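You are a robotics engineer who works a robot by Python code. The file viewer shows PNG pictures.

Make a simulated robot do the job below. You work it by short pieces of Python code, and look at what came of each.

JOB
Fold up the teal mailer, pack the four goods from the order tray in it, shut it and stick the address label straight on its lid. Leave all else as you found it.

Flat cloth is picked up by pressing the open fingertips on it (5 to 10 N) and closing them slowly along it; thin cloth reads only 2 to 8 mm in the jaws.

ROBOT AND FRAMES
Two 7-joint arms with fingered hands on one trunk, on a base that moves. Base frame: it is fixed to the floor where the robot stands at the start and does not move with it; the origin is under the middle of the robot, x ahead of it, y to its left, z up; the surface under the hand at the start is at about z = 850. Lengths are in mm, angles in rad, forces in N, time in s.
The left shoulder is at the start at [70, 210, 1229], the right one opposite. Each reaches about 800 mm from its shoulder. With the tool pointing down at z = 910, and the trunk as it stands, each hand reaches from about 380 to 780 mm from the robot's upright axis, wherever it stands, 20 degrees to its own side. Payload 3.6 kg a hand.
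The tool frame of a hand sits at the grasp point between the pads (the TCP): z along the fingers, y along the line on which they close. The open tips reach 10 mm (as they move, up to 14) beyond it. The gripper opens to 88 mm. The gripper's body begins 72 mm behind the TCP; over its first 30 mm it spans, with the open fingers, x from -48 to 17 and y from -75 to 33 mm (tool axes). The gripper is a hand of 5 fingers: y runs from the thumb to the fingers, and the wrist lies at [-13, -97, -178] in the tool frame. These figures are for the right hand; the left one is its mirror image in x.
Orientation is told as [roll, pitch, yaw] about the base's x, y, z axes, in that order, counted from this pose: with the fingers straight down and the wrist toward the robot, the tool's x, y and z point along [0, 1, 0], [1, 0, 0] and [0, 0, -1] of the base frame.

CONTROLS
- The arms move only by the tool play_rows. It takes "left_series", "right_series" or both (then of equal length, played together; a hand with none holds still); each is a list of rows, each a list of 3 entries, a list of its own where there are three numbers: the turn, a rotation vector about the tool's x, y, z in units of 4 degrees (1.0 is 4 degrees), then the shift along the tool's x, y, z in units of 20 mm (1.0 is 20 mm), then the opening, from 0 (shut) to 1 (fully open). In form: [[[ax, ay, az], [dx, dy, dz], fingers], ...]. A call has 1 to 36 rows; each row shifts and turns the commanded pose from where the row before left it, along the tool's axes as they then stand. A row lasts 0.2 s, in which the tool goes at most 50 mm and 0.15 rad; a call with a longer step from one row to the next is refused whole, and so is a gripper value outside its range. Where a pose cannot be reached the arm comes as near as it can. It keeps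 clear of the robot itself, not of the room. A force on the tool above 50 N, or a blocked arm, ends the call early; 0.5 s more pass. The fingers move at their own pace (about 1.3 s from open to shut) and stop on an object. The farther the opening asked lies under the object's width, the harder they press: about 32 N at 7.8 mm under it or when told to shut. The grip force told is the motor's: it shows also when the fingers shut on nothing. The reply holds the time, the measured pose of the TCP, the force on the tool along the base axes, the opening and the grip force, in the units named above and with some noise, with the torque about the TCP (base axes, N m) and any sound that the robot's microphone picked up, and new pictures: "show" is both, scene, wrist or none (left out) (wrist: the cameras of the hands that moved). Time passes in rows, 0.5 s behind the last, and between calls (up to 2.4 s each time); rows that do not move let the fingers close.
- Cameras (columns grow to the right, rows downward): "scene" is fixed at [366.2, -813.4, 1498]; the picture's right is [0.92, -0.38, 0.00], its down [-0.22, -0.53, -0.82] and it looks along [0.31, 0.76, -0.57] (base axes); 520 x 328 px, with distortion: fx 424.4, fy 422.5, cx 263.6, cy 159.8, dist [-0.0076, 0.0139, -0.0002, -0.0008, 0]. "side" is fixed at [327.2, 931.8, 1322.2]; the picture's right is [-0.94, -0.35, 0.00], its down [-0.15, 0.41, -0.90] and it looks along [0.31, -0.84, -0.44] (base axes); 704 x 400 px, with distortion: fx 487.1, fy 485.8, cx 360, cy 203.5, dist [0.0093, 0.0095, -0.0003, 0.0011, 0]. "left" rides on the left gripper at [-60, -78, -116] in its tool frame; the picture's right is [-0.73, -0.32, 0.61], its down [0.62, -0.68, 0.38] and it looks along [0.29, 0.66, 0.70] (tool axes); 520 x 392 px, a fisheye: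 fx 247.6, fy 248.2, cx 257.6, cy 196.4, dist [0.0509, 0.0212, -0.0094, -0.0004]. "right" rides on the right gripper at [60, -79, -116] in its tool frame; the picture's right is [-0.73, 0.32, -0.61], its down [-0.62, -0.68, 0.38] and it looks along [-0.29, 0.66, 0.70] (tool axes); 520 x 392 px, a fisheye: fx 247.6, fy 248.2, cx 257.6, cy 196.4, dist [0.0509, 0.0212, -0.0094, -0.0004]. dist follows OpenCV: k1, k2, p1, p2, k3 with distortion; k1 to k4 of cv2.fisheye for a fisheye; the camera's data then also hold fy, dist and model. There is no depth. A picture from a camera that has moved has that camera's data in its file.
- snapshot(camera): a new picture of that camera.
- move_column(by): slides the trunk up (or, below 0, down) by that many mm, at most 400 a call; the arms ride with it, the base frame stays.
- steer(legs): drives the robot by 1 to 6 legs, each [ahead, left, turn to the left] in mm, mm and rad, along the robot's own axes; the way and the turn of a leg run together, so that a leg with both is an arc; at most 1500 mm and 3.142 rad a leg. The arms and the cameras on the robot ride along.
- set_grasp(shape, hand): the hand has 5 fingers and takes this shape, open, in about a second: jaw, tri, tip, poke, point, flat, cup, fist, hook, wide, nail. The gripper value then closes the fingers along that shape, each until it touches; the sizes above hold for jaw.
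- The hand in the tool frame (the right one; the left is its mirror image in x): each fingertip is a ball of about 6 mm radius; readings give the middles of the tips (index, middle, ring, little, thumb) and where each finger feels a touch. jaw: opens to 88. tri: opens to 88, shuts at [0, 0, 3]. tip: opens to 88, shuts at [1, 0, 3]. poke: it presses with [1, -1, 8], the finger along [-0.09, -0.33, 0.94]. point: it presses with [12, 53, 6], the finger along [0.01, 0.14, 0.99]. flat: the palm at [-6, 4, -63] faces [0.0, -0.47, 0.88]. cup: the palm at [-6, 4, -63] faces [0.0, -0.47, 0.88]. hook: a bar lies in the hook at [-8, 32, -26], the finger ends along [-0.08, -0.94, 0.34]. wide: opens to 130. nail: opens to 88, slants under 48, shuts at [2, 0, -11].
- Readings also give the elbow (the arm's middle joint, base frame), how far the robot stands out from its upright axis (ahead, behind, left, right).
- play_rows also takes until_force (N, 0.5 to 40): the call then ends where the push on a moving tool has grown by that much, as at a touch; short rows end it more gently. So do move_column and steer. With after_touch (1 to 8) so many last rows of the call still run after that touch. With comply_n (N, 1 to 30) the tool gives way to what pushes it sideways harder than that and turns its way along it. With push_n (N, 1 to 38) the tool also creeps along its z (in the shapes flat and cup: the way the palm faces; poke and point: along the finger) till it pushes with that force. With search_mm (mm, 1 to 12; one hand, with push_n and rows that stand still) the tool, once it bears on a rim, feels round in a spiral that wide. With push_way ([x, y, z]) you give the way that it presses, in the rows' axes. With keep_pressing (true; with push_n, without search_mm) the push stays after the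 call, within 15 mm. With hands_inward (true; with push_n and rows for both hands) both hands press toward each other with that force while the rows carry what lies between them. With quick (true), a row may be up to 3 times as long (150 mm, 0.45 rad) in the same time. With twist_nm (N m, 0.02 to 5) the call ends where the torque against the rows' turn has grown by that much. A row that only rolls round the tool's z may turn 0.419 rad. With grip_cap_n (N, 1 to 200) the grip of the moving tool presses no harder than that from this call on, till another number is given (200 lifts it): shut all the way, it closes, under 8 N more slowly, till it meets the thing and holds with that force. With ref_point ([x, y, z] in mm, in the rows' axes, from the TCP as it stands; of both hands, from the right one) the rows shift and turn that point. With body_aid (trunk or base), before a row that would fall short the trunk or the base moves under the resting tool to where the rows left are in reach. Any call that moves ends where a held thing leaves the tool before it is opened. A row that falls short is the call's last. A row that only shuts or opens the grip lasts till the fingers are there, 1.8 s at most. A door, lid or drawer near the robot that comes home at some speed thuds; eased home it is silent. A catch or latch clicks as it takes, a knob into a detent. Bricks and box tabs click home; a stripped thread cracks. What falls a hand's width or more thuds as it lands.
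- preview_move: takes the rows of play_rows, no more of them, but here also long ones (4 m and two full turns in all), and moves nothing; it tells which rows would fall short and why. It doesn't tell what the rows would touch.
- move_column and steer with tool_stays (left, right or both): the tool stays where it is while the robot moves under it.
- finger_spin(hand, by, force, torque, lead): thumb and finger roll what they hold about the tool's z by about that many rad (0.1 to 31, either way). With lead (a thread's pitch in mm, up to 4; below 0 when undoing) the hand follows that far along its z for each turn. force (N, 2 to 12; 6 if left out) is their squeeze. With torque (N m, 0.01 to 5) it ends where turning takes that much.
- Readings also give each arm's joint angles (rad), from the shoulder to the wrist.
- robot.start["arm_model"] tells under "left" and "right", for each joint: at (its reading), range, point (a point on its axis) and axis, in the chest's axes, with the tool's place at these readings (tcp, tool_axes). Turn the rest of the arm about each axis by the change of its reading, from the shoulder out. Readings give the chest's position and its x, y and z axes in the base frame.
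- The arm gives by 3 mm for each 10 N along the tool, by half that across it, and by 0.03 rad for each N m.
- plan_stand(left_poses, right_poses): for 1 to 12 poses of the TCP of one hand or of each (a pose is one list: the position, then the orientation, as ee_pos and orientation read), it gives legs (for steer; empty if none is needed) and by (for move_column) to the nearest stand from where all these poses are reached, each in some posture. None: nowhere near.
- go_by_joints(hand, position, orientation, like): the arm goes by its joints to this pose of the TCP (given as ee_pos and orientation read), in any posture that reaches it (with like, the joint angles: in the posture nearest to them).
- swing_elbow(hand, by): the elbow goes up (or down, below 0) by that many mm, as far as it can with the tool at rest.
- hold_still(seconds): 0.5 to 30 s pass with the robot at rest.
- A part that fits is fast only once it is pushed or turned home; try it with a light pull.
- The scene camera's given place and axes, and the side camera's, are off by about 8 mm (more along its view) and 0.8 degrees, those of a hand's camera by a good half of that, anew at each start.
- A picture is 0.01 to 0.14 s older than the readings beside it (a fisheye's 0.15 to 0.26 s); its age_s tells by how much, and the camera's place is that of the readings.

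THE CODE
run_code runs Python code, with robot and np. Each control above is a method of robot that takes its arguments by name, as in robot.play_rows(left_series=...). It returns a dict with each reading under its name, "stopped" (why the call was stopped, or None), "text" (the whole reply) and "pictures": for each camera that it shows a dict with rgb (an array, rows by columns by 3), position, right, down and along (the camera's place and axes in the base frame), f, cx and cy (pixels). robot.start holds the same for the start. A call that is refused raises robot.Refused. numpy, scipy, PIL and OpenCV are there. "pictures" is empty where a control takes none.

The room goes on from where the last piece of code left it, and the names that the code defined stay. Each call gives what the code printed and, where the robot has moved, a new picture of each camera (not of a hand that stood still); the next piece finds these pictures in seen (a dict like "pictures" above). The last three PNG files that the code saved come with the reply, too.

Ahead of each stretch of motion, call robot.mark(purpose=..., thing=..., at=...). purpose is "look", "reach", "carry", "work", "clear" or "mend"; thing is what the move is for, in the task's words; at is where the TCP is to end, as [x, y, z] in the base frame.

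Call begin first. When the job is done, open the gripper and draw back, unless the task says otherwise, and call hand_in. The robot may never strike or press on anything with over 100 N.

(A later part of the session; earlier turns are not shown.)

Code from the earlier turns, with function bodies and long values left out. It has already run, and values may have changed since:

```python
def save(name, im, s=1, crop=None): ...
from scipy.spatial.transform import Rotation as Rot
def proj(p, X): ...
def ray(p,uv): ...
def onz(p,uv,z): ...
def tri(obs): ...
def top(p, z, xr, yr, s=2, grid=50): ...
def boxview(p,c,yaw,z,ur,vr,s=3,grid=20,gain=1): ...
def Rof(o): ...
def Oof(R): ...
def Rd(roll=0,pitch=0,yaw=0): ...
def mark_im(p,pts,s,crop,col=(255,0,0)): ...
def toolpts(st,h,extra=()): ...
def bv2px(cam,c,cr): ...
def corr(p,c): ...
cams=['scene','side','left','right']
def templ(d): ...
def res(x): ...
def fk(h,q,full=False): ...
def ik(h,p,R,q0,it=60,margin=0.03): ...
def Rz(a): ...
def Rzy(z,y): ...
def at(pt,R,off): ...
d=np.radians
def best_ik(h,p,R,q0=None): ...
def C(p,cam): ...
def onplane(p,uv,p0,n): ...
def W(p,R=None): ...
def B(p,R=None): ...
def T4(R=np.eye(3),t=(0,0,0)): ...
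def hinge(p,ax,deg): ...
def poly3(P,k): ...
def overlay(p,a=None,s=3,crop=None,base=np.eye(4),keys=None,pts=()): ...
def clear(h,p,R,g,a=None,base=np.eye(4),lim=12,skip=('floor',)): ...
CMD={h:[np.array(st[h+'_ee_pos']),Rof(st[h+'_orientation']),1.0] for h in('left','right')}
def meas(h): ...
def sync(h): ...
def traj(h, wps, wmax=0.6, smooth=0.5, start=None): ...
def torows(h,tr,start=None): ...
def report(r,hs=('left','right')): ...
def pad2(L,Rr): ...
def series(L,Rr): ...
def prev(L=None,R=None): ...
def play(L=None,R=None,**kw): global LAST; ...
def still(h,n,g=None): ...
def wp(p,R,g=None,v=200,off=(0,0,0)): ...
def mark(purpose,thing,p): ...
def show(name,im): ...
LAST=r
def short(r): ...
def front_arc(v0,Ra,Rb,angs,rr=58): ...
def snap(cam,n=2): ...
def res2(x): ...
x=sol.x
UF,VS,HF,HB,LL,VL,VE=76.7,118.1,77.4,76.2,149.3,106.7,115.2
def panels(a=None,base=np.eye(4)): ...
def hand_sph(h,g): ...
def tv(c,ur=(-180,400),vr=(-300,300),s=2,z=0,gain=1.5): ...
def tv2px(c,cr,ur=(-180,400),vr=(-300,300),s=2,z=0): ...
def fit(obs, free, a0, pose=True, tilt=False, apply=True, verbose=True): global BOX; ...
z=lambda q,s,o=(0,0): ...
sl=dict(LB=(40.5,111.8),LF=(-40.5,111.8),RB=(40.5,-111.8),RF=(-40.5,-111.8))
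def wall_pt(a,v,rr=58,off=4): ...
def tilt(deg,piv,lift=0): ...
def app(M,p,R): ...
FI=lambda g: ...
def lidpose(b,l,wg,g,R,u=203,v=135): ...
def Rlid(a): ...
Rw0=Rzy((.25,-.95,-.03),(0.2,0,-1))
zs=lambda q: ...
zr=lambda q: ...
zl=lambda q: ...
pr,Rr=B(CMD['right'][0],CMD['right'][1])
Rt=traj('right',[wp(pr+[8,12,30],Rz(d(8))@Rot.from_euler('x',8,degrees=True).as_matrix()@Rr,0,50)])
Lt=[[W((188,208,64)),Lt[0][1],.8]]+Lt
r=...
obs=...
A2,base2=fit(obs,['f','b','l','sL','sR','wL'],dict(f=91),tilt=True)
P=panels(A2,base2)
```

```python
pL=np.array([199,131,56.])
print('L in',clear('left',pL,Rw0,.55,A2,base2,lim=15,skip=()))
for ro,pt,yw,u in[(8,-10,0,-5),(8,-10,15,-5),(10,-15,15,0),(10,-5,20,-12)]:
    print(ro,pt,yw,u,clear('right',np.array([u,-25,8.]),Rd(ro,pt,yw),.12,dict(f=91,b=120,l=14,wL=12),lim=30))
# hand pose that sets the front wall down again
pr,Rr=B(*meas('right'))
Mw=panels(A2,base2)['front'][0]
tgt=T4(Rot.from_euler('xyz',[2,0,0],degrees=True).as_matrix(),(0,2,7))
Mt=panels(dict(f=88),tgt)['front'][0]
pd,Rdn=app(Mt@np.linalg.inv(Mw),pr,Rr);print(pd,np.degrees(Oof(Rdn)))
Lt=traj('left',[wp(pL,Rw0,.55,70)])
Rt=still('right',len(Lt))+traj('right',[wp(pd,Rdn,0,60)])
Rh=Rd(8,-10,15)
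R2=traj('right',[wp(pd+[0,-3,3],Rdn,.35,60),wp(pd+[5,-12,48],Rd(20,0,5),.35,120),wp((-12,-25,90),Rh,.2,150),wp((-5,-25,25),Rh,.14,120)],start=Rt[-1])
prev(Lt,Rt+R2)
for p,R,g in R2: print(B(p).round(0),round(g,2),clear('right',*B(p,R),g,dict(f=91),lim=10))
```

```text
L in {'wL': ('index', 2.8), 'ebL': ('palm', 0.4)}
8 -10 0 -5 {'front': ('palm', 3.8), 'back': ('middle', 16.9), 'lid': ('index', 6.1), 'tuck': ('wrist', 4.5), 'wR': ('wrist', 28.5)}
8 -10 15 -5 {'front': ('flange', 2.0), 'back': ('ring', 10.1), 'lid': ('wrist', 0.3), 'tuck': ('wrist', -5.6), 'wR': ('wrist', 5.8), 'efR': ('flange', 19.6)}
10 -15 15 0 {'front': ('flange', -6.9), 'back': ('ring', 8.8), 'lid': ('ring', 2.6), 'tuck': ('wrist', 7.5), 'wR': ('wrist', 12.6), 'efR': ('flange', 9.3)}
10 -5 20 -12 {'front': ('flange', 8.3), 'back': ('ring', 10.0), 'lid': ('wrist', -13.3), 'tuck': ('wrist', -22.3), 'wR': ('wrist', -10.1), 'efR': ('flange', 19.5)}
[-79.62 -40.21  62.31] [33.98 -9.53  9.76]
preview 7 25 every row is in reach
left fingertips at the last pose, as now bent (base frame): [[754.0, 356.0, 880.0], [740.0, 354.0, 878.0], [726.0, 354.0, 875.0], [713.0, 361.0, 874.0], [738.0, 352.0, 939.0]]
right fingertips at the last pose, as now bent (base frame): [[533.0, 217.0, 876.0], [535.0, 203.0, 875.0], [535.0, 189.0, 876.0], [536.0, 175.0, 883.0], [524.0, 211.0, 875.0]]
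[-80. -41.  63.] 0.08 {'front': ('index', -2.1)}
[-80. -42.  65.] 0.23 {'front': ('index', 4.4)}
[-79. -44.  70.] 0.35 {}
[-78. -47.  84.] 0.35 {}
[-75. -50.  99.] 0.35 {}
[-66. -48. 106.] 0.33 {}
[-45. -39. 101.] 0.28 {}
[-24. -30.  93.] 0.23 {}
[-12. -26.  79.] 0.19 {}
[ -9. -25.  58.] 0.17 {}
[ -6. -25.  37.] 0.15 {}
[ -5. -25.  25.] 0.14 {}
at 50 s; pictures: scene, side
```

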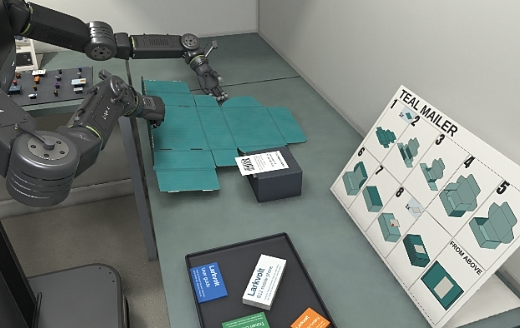

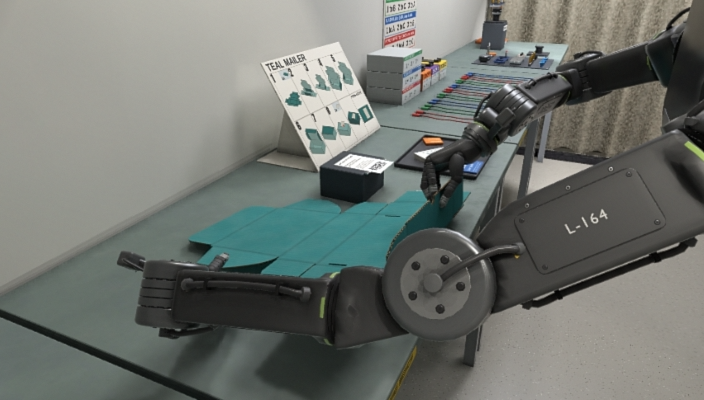

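```python
Rw0=Rzy((.17,-.98,-.02),(0.2,0,-1));pL=np.array([206,133,56.])
print('L in',clear('left',pL,Rw0,.55,A2,base2,lim=15,skip=()))
Lt=traj('left',[wp((198,175,56),Rw0,.55,80),wp(pL,Rw0,.55,70)])
pd2=pd+[0,0,-1];Rdn=Rd(32,-5,6)
Rt=still('right',len(Lt)-1)+traj('right',[wp(pd2,Rdn,0,55)])
r=prev(Lt,Rt)
if 'every row' in r['text']:
    mark('reach','teal mailer: left fingers under the lid wing',Lt[-1][0])
    r=play(Lt,Rt);print(r['left_fingertips'])
    S={c:snap(c,3) for c in cams}
    save('a.png',S['right']['rgb'],4,(0,20,340,300))
    save('b.png',S['scene']['rgb'],6,(130,50,330,220))
    save('c.png',S['left']['rgb'],4,(100,130,440,392))
```

```text
L in {'wL': ('index', 2.0), 'ebL': ('palm', 13.4)}
preview 6 12 left hand would fall short: row 3 (row 3: the arm is stretched; short by 15.0 mm and 0.017 rad; the last pose is in reach with the trunk moved by -50.0 mm; with body_aid the robot looks for a place from which the rows are in reach)
left fingertips at the last pose, as now bent (base frame): [[761.0, 356.0, 880.0], [747.0, 356.0, 878.0], [733.0, 357.0, 875.0], [720.0, 365.0, 874.0], [744.0, 354.0, 939.0]]
right fingertips at the last pose, as now bent (base frame): [[458.0, 206.0, 914.0], [458.0, 194.0, 908.0], [456.0, 180.0, 903.0], [457.0, 165.0, 905.0], [448.0, 201.0, 913.0]]
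at 50 s; pictures: scene, side
```

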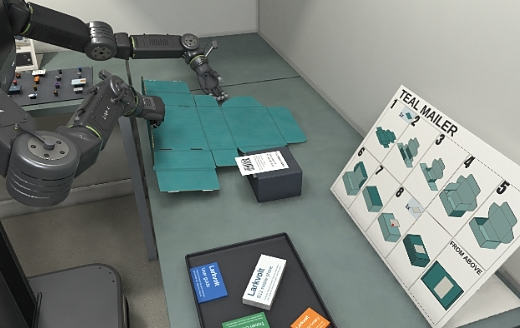

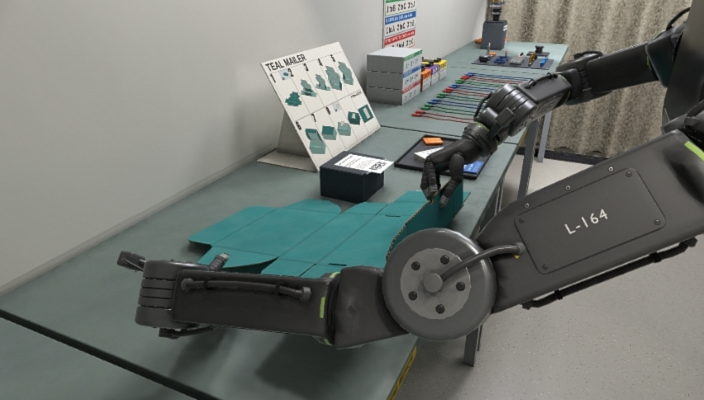

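```python
for tz,ty,u in[(.2,.25,205),(.22,.25,204),(.25,.25,204),(.25,.2,201)]:
    Rw0=Rzy((tz,-.97,-.02),(ty,0,-1));pL=np.array([u,133,55.5])
    Lt=traj('left',[wp(pL,Rw0,.55,70)]);Rt=still('right',len(Lt)-1)+traj('right',[wp(pd2,Rdn,0,55)])
    r=robot.preview_move(**series(Lt,Rt));Sx,_=hand_sph('left',.55)
    print(tz,ty,u,short(r),clear('left',pL,Rw0,.55,A2,base2,lim=15,skip=()),((Sx[:,:3]@Rw0.T+pL)[:,2]-Sx[:,3]).min())
    if 'every row' in r['text']: break
if 'every row' in r['text']:
    mark('reach','teal mailer: left fingers under the lid wing',Lt[-1][0])
    r=play(Lt,Rt);print(r['left_fingertips'])
    S={c:snap(c,3) for c in cams}
    save('a.png',S['right']['rgb'],4,(0,20,340,300))
    save('b.png',S['scene']['rgb'],6,(130,50,330,220))
    save('c.png',S['left']['rgb'],4,(100,130,440,392))
```

```text
0.2 0.25 205 every row is in reach {'wL': ('index', 2.0), 'ebL': ('palm', 11.0)} 3.0605283561822247
t 53.7 stopped: None
  left B [205.  134.2  55.5] [-86.4  76.2  15.1] err [-0.   1.2  0. ] 0.3 F [ 0.3 -0.2 -0.9] w 49.8 gf 0.1 q [ 0.97  0.28 -0.45  0.46  1.49 -1.18  1.33]
  right B [-78.8 -40.3  62.4] [32.2 -5.   6. ] err [ 0.8 -0.1  1.1] 0.2 F [0.4 0.5 1.1] w 0.0 gf 22.4 q [ 0.81  0.89 -1.42  2.27  0.25 -0.86  1.66]
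  * left_touch [[-6.2, 26.5, 3.1], None, None, None, None]
  * right_touch [[5.5, -0.8, 3.8], [-9.8, -1.7, 3.3], [-23.6, -2.9, 0.2], [-34.9, -5.0, -10.0], [0.0, -4.6, 2.3]]
[[-6.0, 30.7, 2.8], [9.9, 30.1, 4.0], [22.8, 30.3, -0.3], [35.0, 30.2, -9.3], [0.1, -31.0, 3.5]]
at 54 s; pictures: scene, right, left, side, a.png, b.png, c.png
```

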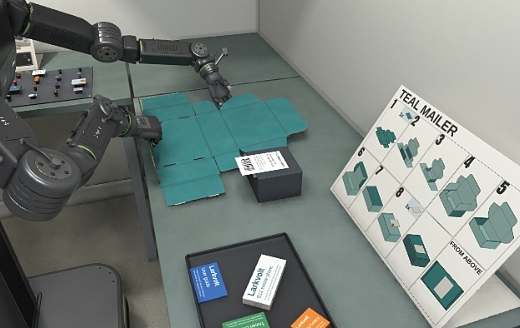

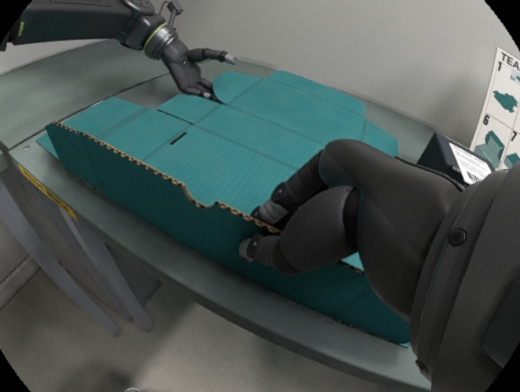

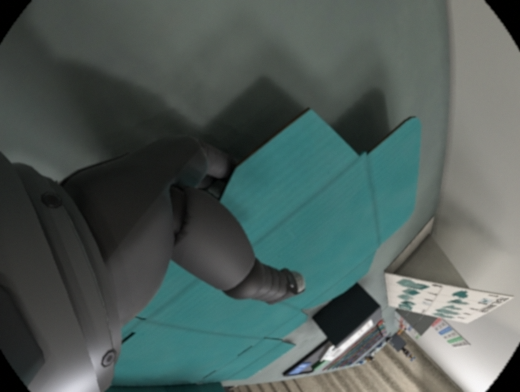

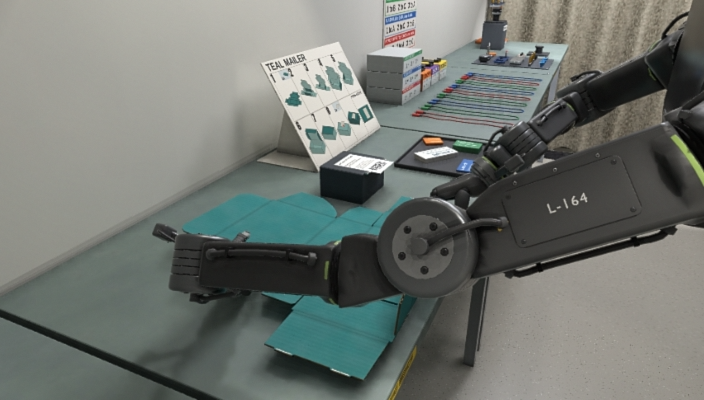

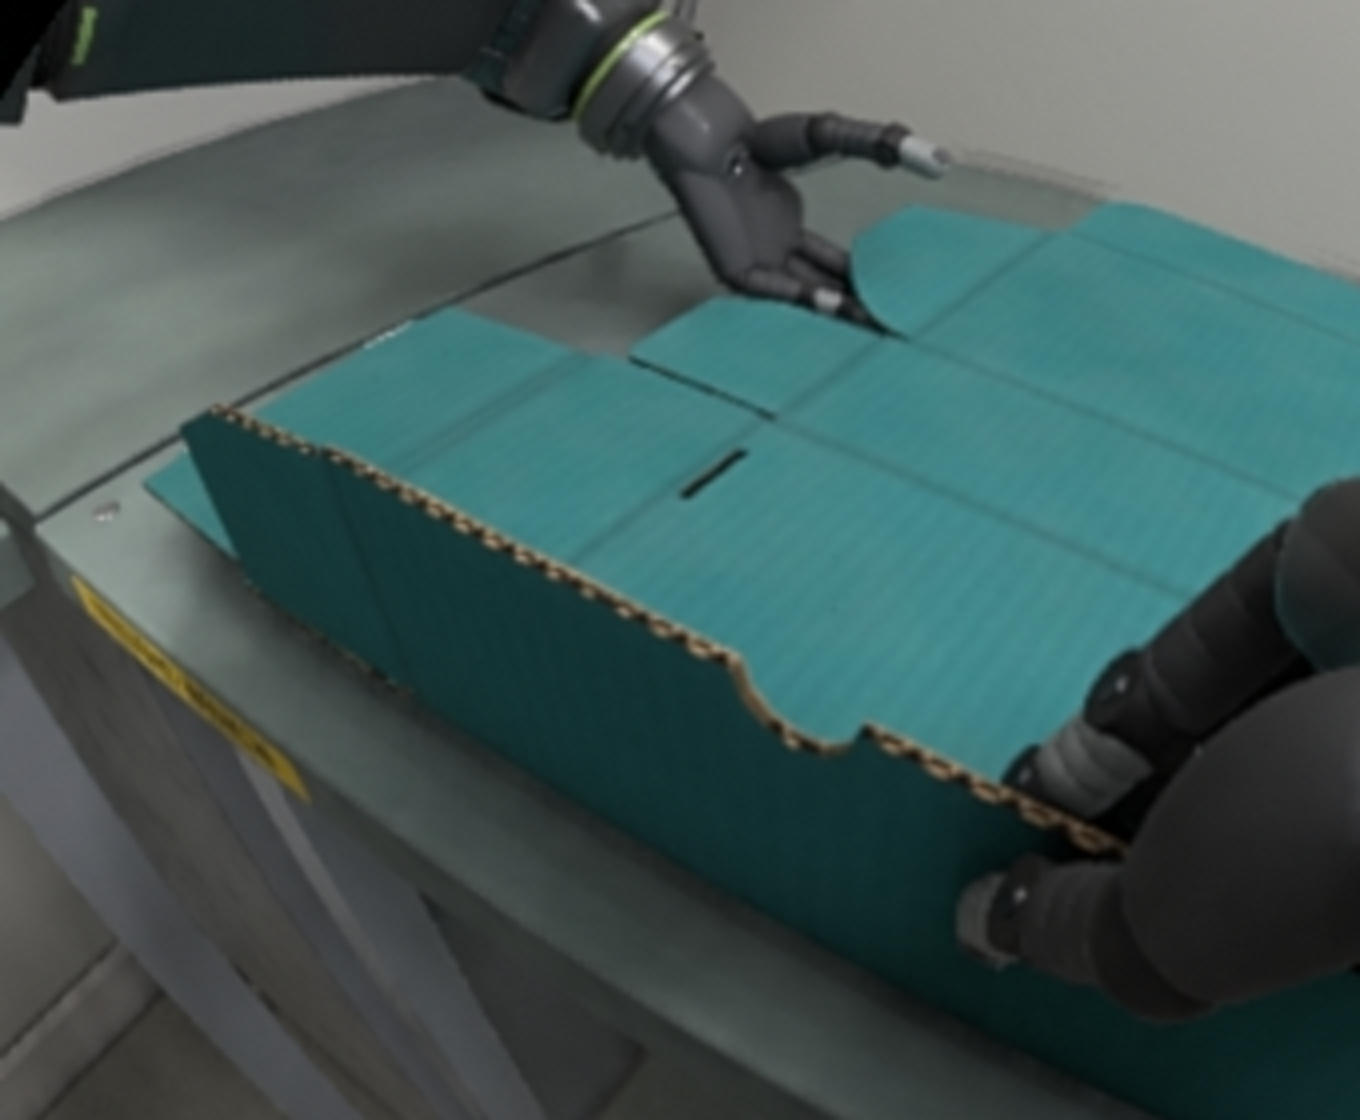

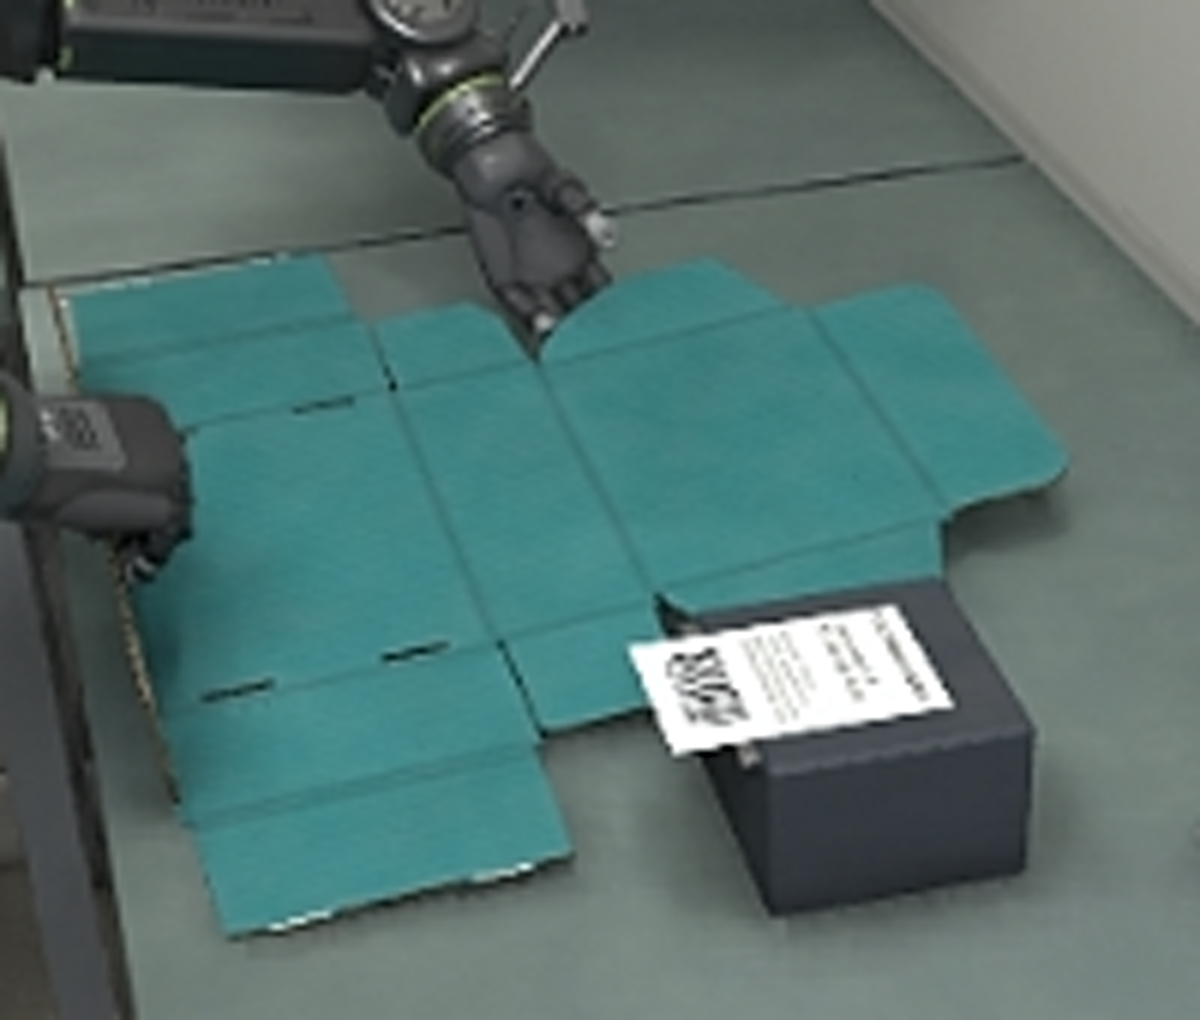

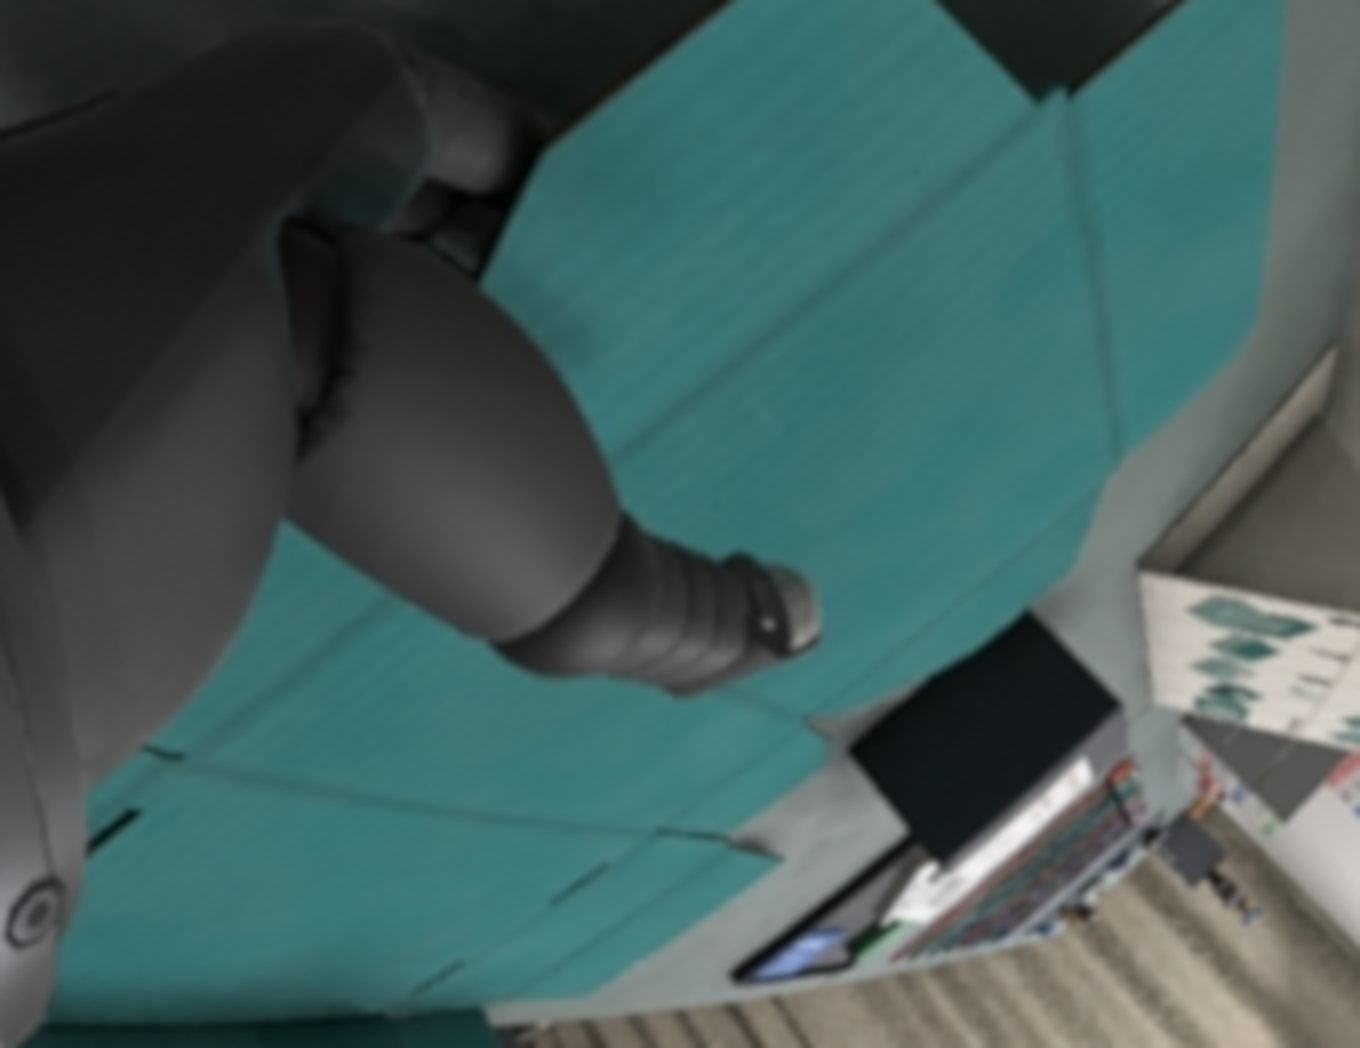

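```python
Rh=Rd(7,-9,0)
R2=traj('right',[wp(pd2+[0,0,1],Rdn,.3,60),wp(pd2+[3,-10,45],Rd(22,-6,4),.3,120),wp((-14,-25,92),Rh,.2,150),wp((-2,-22,40),Rh,.16,120),wp((-1,-22,14),Rh,.16,50)])
r=prev(None,R2)
mark('reach','teal mailer: hold the floor down',R2[-1][0])
r=play(None,R2)
mark('work','teal mailer: hold the floor down',W((-1,-22,7)))
r=play(None,still('right',6),push_n=20,keep_pressing=True,grip_cap_n=200);print(r['right_fingertips'])
S={c:snap(c,3) for c in cams}
show('a.png',overlay(C(S['right'],'right'),dict(f=91,b=12),2.5))
show('b.png',overlay(C(S['scene'],'scene'),dict(f=91,b=12),6,(130,50,330,220)))
```

```text
preview 0 12 every row is in reach
right fingertips at the last pose, as now bent (base frame): [[538.0, 219.0, 865.0], [537.0, 205.0, 864.0], [535.0, 191.0, 865.0], [531.0, 178.0, 873.0], [528.0, 215.0, 863.0]]
t 57.5 stopped: None
  right B [ -0.8 -21.5  17.3] [ 7.  -8.9 -0.1] err [0.2 0.5 3.3] 0.1 F [-0.5 -0.1  3.1] w 15.0 gf 0.2 q [ 1.05  0.5  -1.66  1.92  0.2  -1.29  1.67]
  * left_touch [[-6.2, 24.7, 2.4], None, None, [34.2, 23.8, -17.0], None]
  * right_touch [None, None, None, None, [-3.9, -15.2, 8.6]]
t 59.3 stopped: None
  right B [ -0.2 -20.8  11.6] [ 7.  -8.8  0.1] err [ 0.8  1.2 -2.4] 0.3 F [-4.9 -3.9 19.4] w 14.3 gf 0.0 q [ 1.04  0.49 -1.66  1.9   0.19 -1.27  1.67]
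  * left_mean force [0.72, 0.05, -1.75]
  * left_touch [[-5.0, 25.6, 2.9], [9.5, 25.3, 2.4], [25.1, 25.9, -0.3], None, None]
  * right_mean force [-3.54, -1.55, 13.08]
  * right_still pressing with 20
  * right_touch [None, None, None, None, [-0.8, -14.8, 10.3]]
[[5.2, 13.0, 3.0], [-9.3, 12.5, 3.6], [-23.1, 13.6, -0.1], [-34.6, 14.8, -9.8], [-0.2, -13.3, 2.2]]
at 59 s; pictures: scene, right, side, a.png, b.png
```

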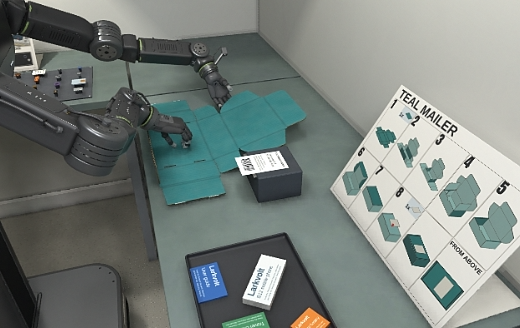

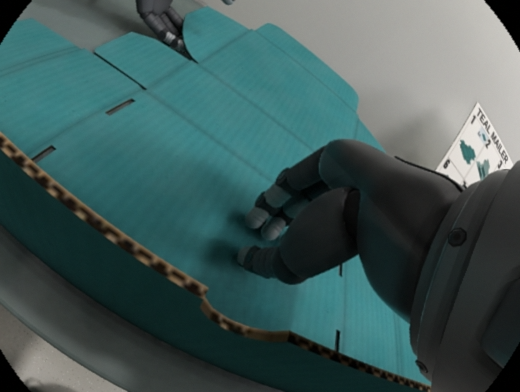

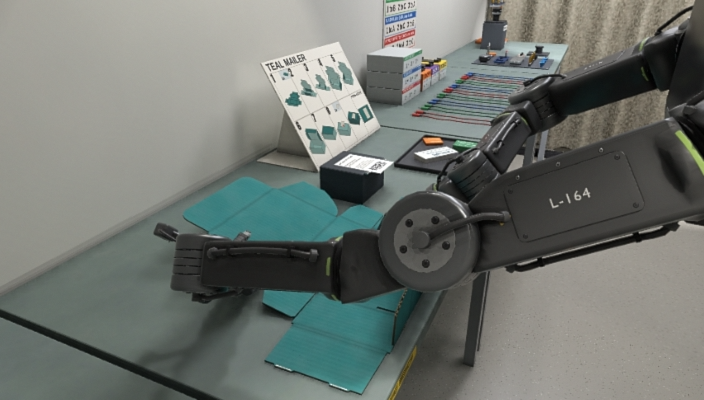

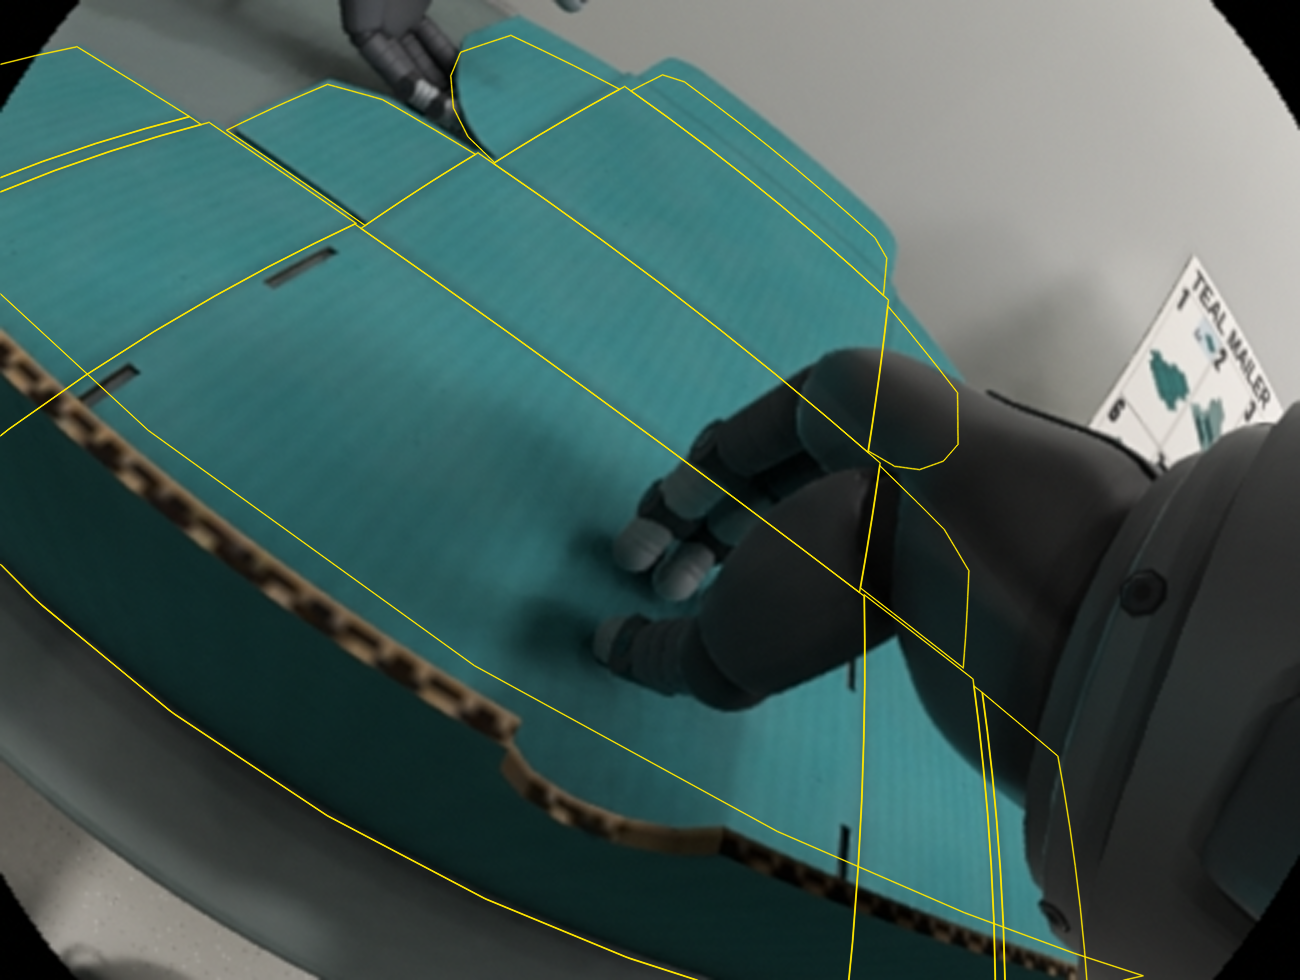

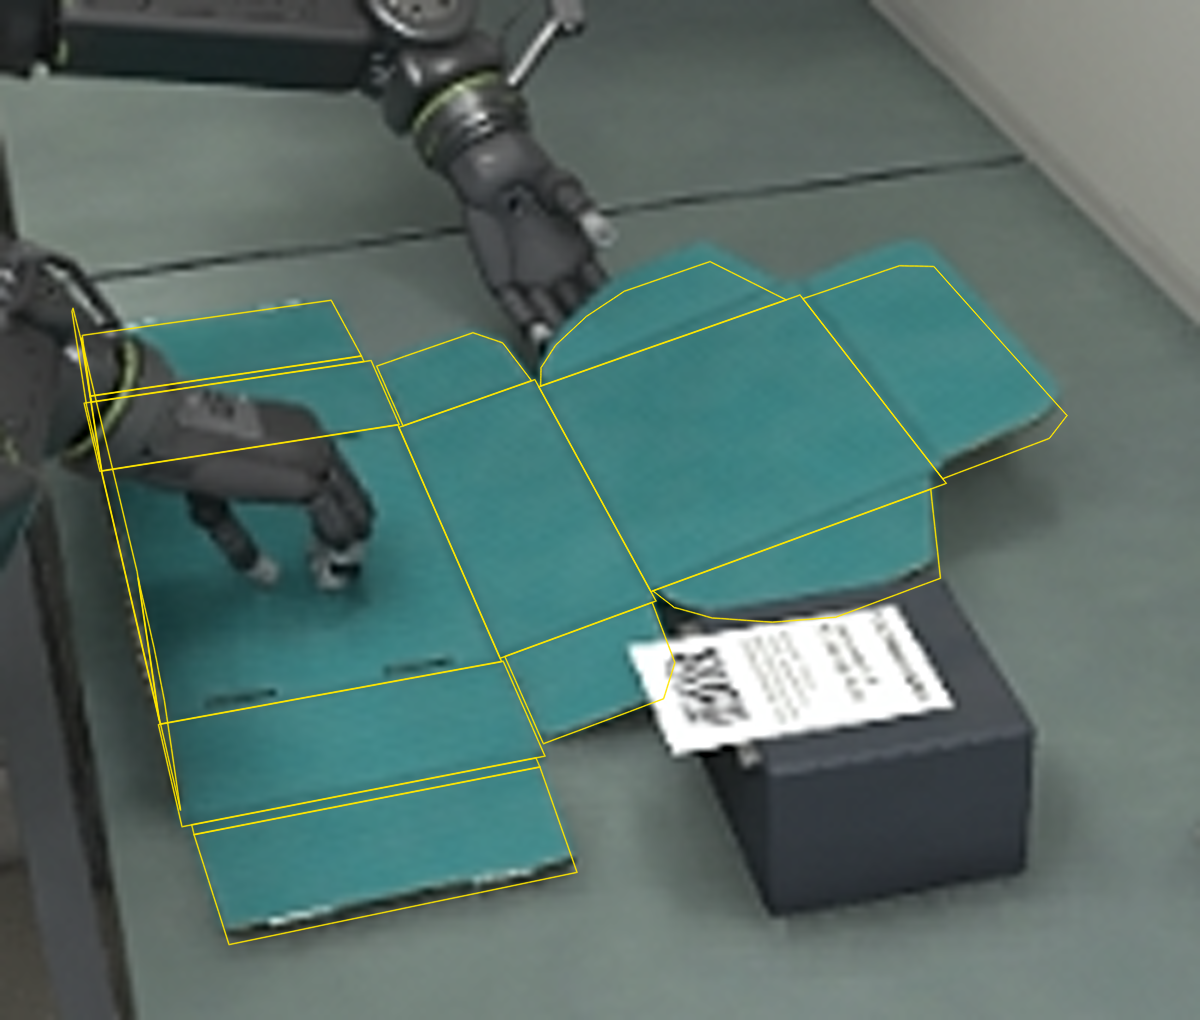

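```python
zr2=lambda q:z(q,2.5)
obs=[('scene','floor',sl['RB'],zs((419,665))),('scene','floor',sl['RF'],zs((240,697))),('scene','iR',(70.2,-277.5),zs((573,856))),('scene','iR',(-70.2,-277.5),zs((226,931))),('scene','lid',(302.2,106.7),zs((795,279))),('scene','lid',(152.9,106.7),zs((540,381))),('scene','lid',(152.9,-106.7),zs((654,590))),('scene','wL',(271.9,175),zs((704,241))),
('right','floor',sl['LB'],zr2((301,266))),('right','lid',(152.9,106.7),zr2((495,161))),('right','iL',(70.2,277.5),zr2((78,47))),('right','lid',(302.2,106.7),zr2((628,75))),('right','wL',(271.9,175),zr2((519,15))),('right','front',(-UF-HF,10.5),zr2((517,717)))]
A,_=fit(obs,['f','b','l','sR','wL'],dict(f=88,b=12))
tip=B(toolpts(LAST,'left')[0]);M=panels(A)['wL'][0];print('index on wing',M[:3,:3].T@(tip-M[:3,3]))
pl0,Rl0=B(CMD['left'][0],CMD['left'][1])
def Rlid(a):
    f=np.clip((a-12)/108,0,1);al=d(14+(a-12)*.88)
    return Rzy((.2-.05*f,-.97,-.02-.38*f**1.5),(np.sin(al),0,-np.cos(al)))
def lidpose(b,l,wg,g,R,u=217,v=133):
    M=panels(dict(b=b,l=l,wL=wg))['wL'][0];pt=M[:3,:3]@np.array([u,v,-7.])+M[:3,3]
    return wp(pt,R,g,80,FI(g))
bs=[20,30,45,60,75,90,102,114]
Lx=[lidpose(b,min(15,4+(b-12)*.6),min(11,4+(b-12)*.4),.55,Rlid(b)) for b in bs]
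Lt=traj('left',Lx);prev(Lt)
for b,w_ in zip(bs,Lx):
    p,R=B(w_[0],w_[1]);Sx,_=hand_sph('left',.55);a=dict(f=88,b=b,l=15,wL=11);print(b,p.round(0),clear('left',p,R,.55,a,lim=15,skip=()),'low',((Sx[:,:3]@R.T+p)[:,2]-Sx[:,3]).min().round(0),clear('right',*B(*meas('right')),.16,a,lim=25))
```

```text
shift [ 0.8  0.8 -0.  -0.   0.  -0.1] {'f': 88.9, 'b': 12.6, 'l': 2.1, 'sR': 2.4, 'wL': 5.9} res [ 0.3  0.3  0.2  0.4  0.5  0.3  0.2 -0.3  0.5  0.4 -0.1  0.5 -0.5 -0.2  0.2 -0.2 -0.6  0.1 -0.6 -0.2  0.  -0.6  0.9  0.1  0.2  0.1  0.   0. ]
BOX [537.83 236.79 852.8 ] -3.088864171423373
index on wing [218.78 131.91  -8.18]
preview 18 0 every row is in reach
left fingertips at the last pose, as now bent (base frame): [[552.0, 371.0, 973.0], [555.0, 376.0, 960.0], [560.0, 384.0, 948.0], [563.0, 398.0, 941.0], [494.0, 372.0, 953.0]]
20 [191. 132.  80.] {'wL': ('little', -2.5)} low 27.0 {'front': ('flange', 8.8)}
30 [170. 132. 106.] {'wL': ('ring', -7.1)} low 52.0 {'front': ('flange', 8.8)}
45 [140. 130. 127.] {'wL': ('ring', -6.8)} low 76.0 {'front': ('flange', 8.8)}
60 [106. 130. 140.] {'wL': ('ring', -7.2)} low 89.0 {'front': ('flange', 8.8)}
75 [ 69. 130. 143.] {'wL': ('ring', -7.0)} low 97.0 {'front': ('flange', 8.8)}
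90 [ 32. 132. 137.] {'wL': ('ring', -6.4)} low 97.0 {'front': ('flange', 8.8)}
102 [  4. 134. 126.] {'wL': ('ring', -7.1)} low 92.0 {'front': ('flange', 8.8)}
114 [-21. 136. 109.] {'wL': ('ring', -6.5)} low 83.0 {'front': ('flange', 8.8), 'back': ('middle', 18.6), 'lid': ('index', 9.8), 'tuck': ('wrist', 18.4)}
at 59 s; pictures: scene, side
```

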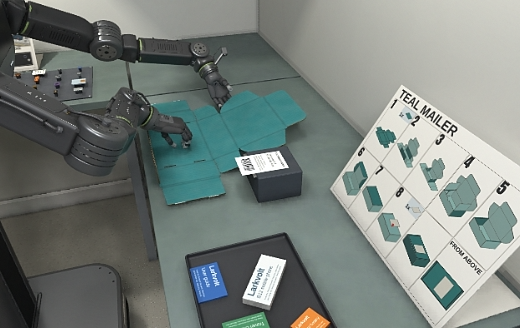

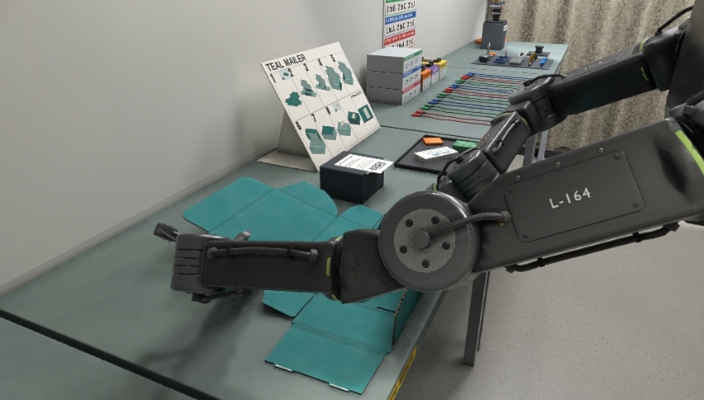

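```python
mark('work','teal mailer: fold the back wall and lid up',Lt[-1][0])
r=play(Lt+[Lt[-1]]*2)
S={c:snap(c,2) for c in cams}
a=dict(f=89,b=114,l=15,wL=11,sR=2)
show('a.png',overlay(C(S['right'],'right'),a,2.5))
show('b.png',overlay(C(S['scene'],'scene'),a,6,(90,20,290,220)))
show('c.png',overlay(C(S['left'],'left'),a,2.5))
```

```text
t 63.6 stopped: None
  left B [-23.2 137.7 111.4] [-68.8 -15.2   3.1] err [-1.9  1.2  2.2] 0.3 F [ 2.1 -0.1 -0.3] w 49.2 gf 0.0 q [-0.11  0.79 -0.26  1.98  1.84 -0.33 -0.01]
  * left_mean force [1.55, -0.15, 1.06]
  * left_touch [None, None, [23.9, 26.8, 1.3], None, None]
  * right_mean force [-2.78, -4.44, 18.59]
  * right_still pressing with 20
  * right_touch [None, [-8.0, 34.1, -69.8], None, None, [-0.9, -14.8, 9.5]]
at 64 s; pictures: scene, left, side, a.png, b.png, c.png
```

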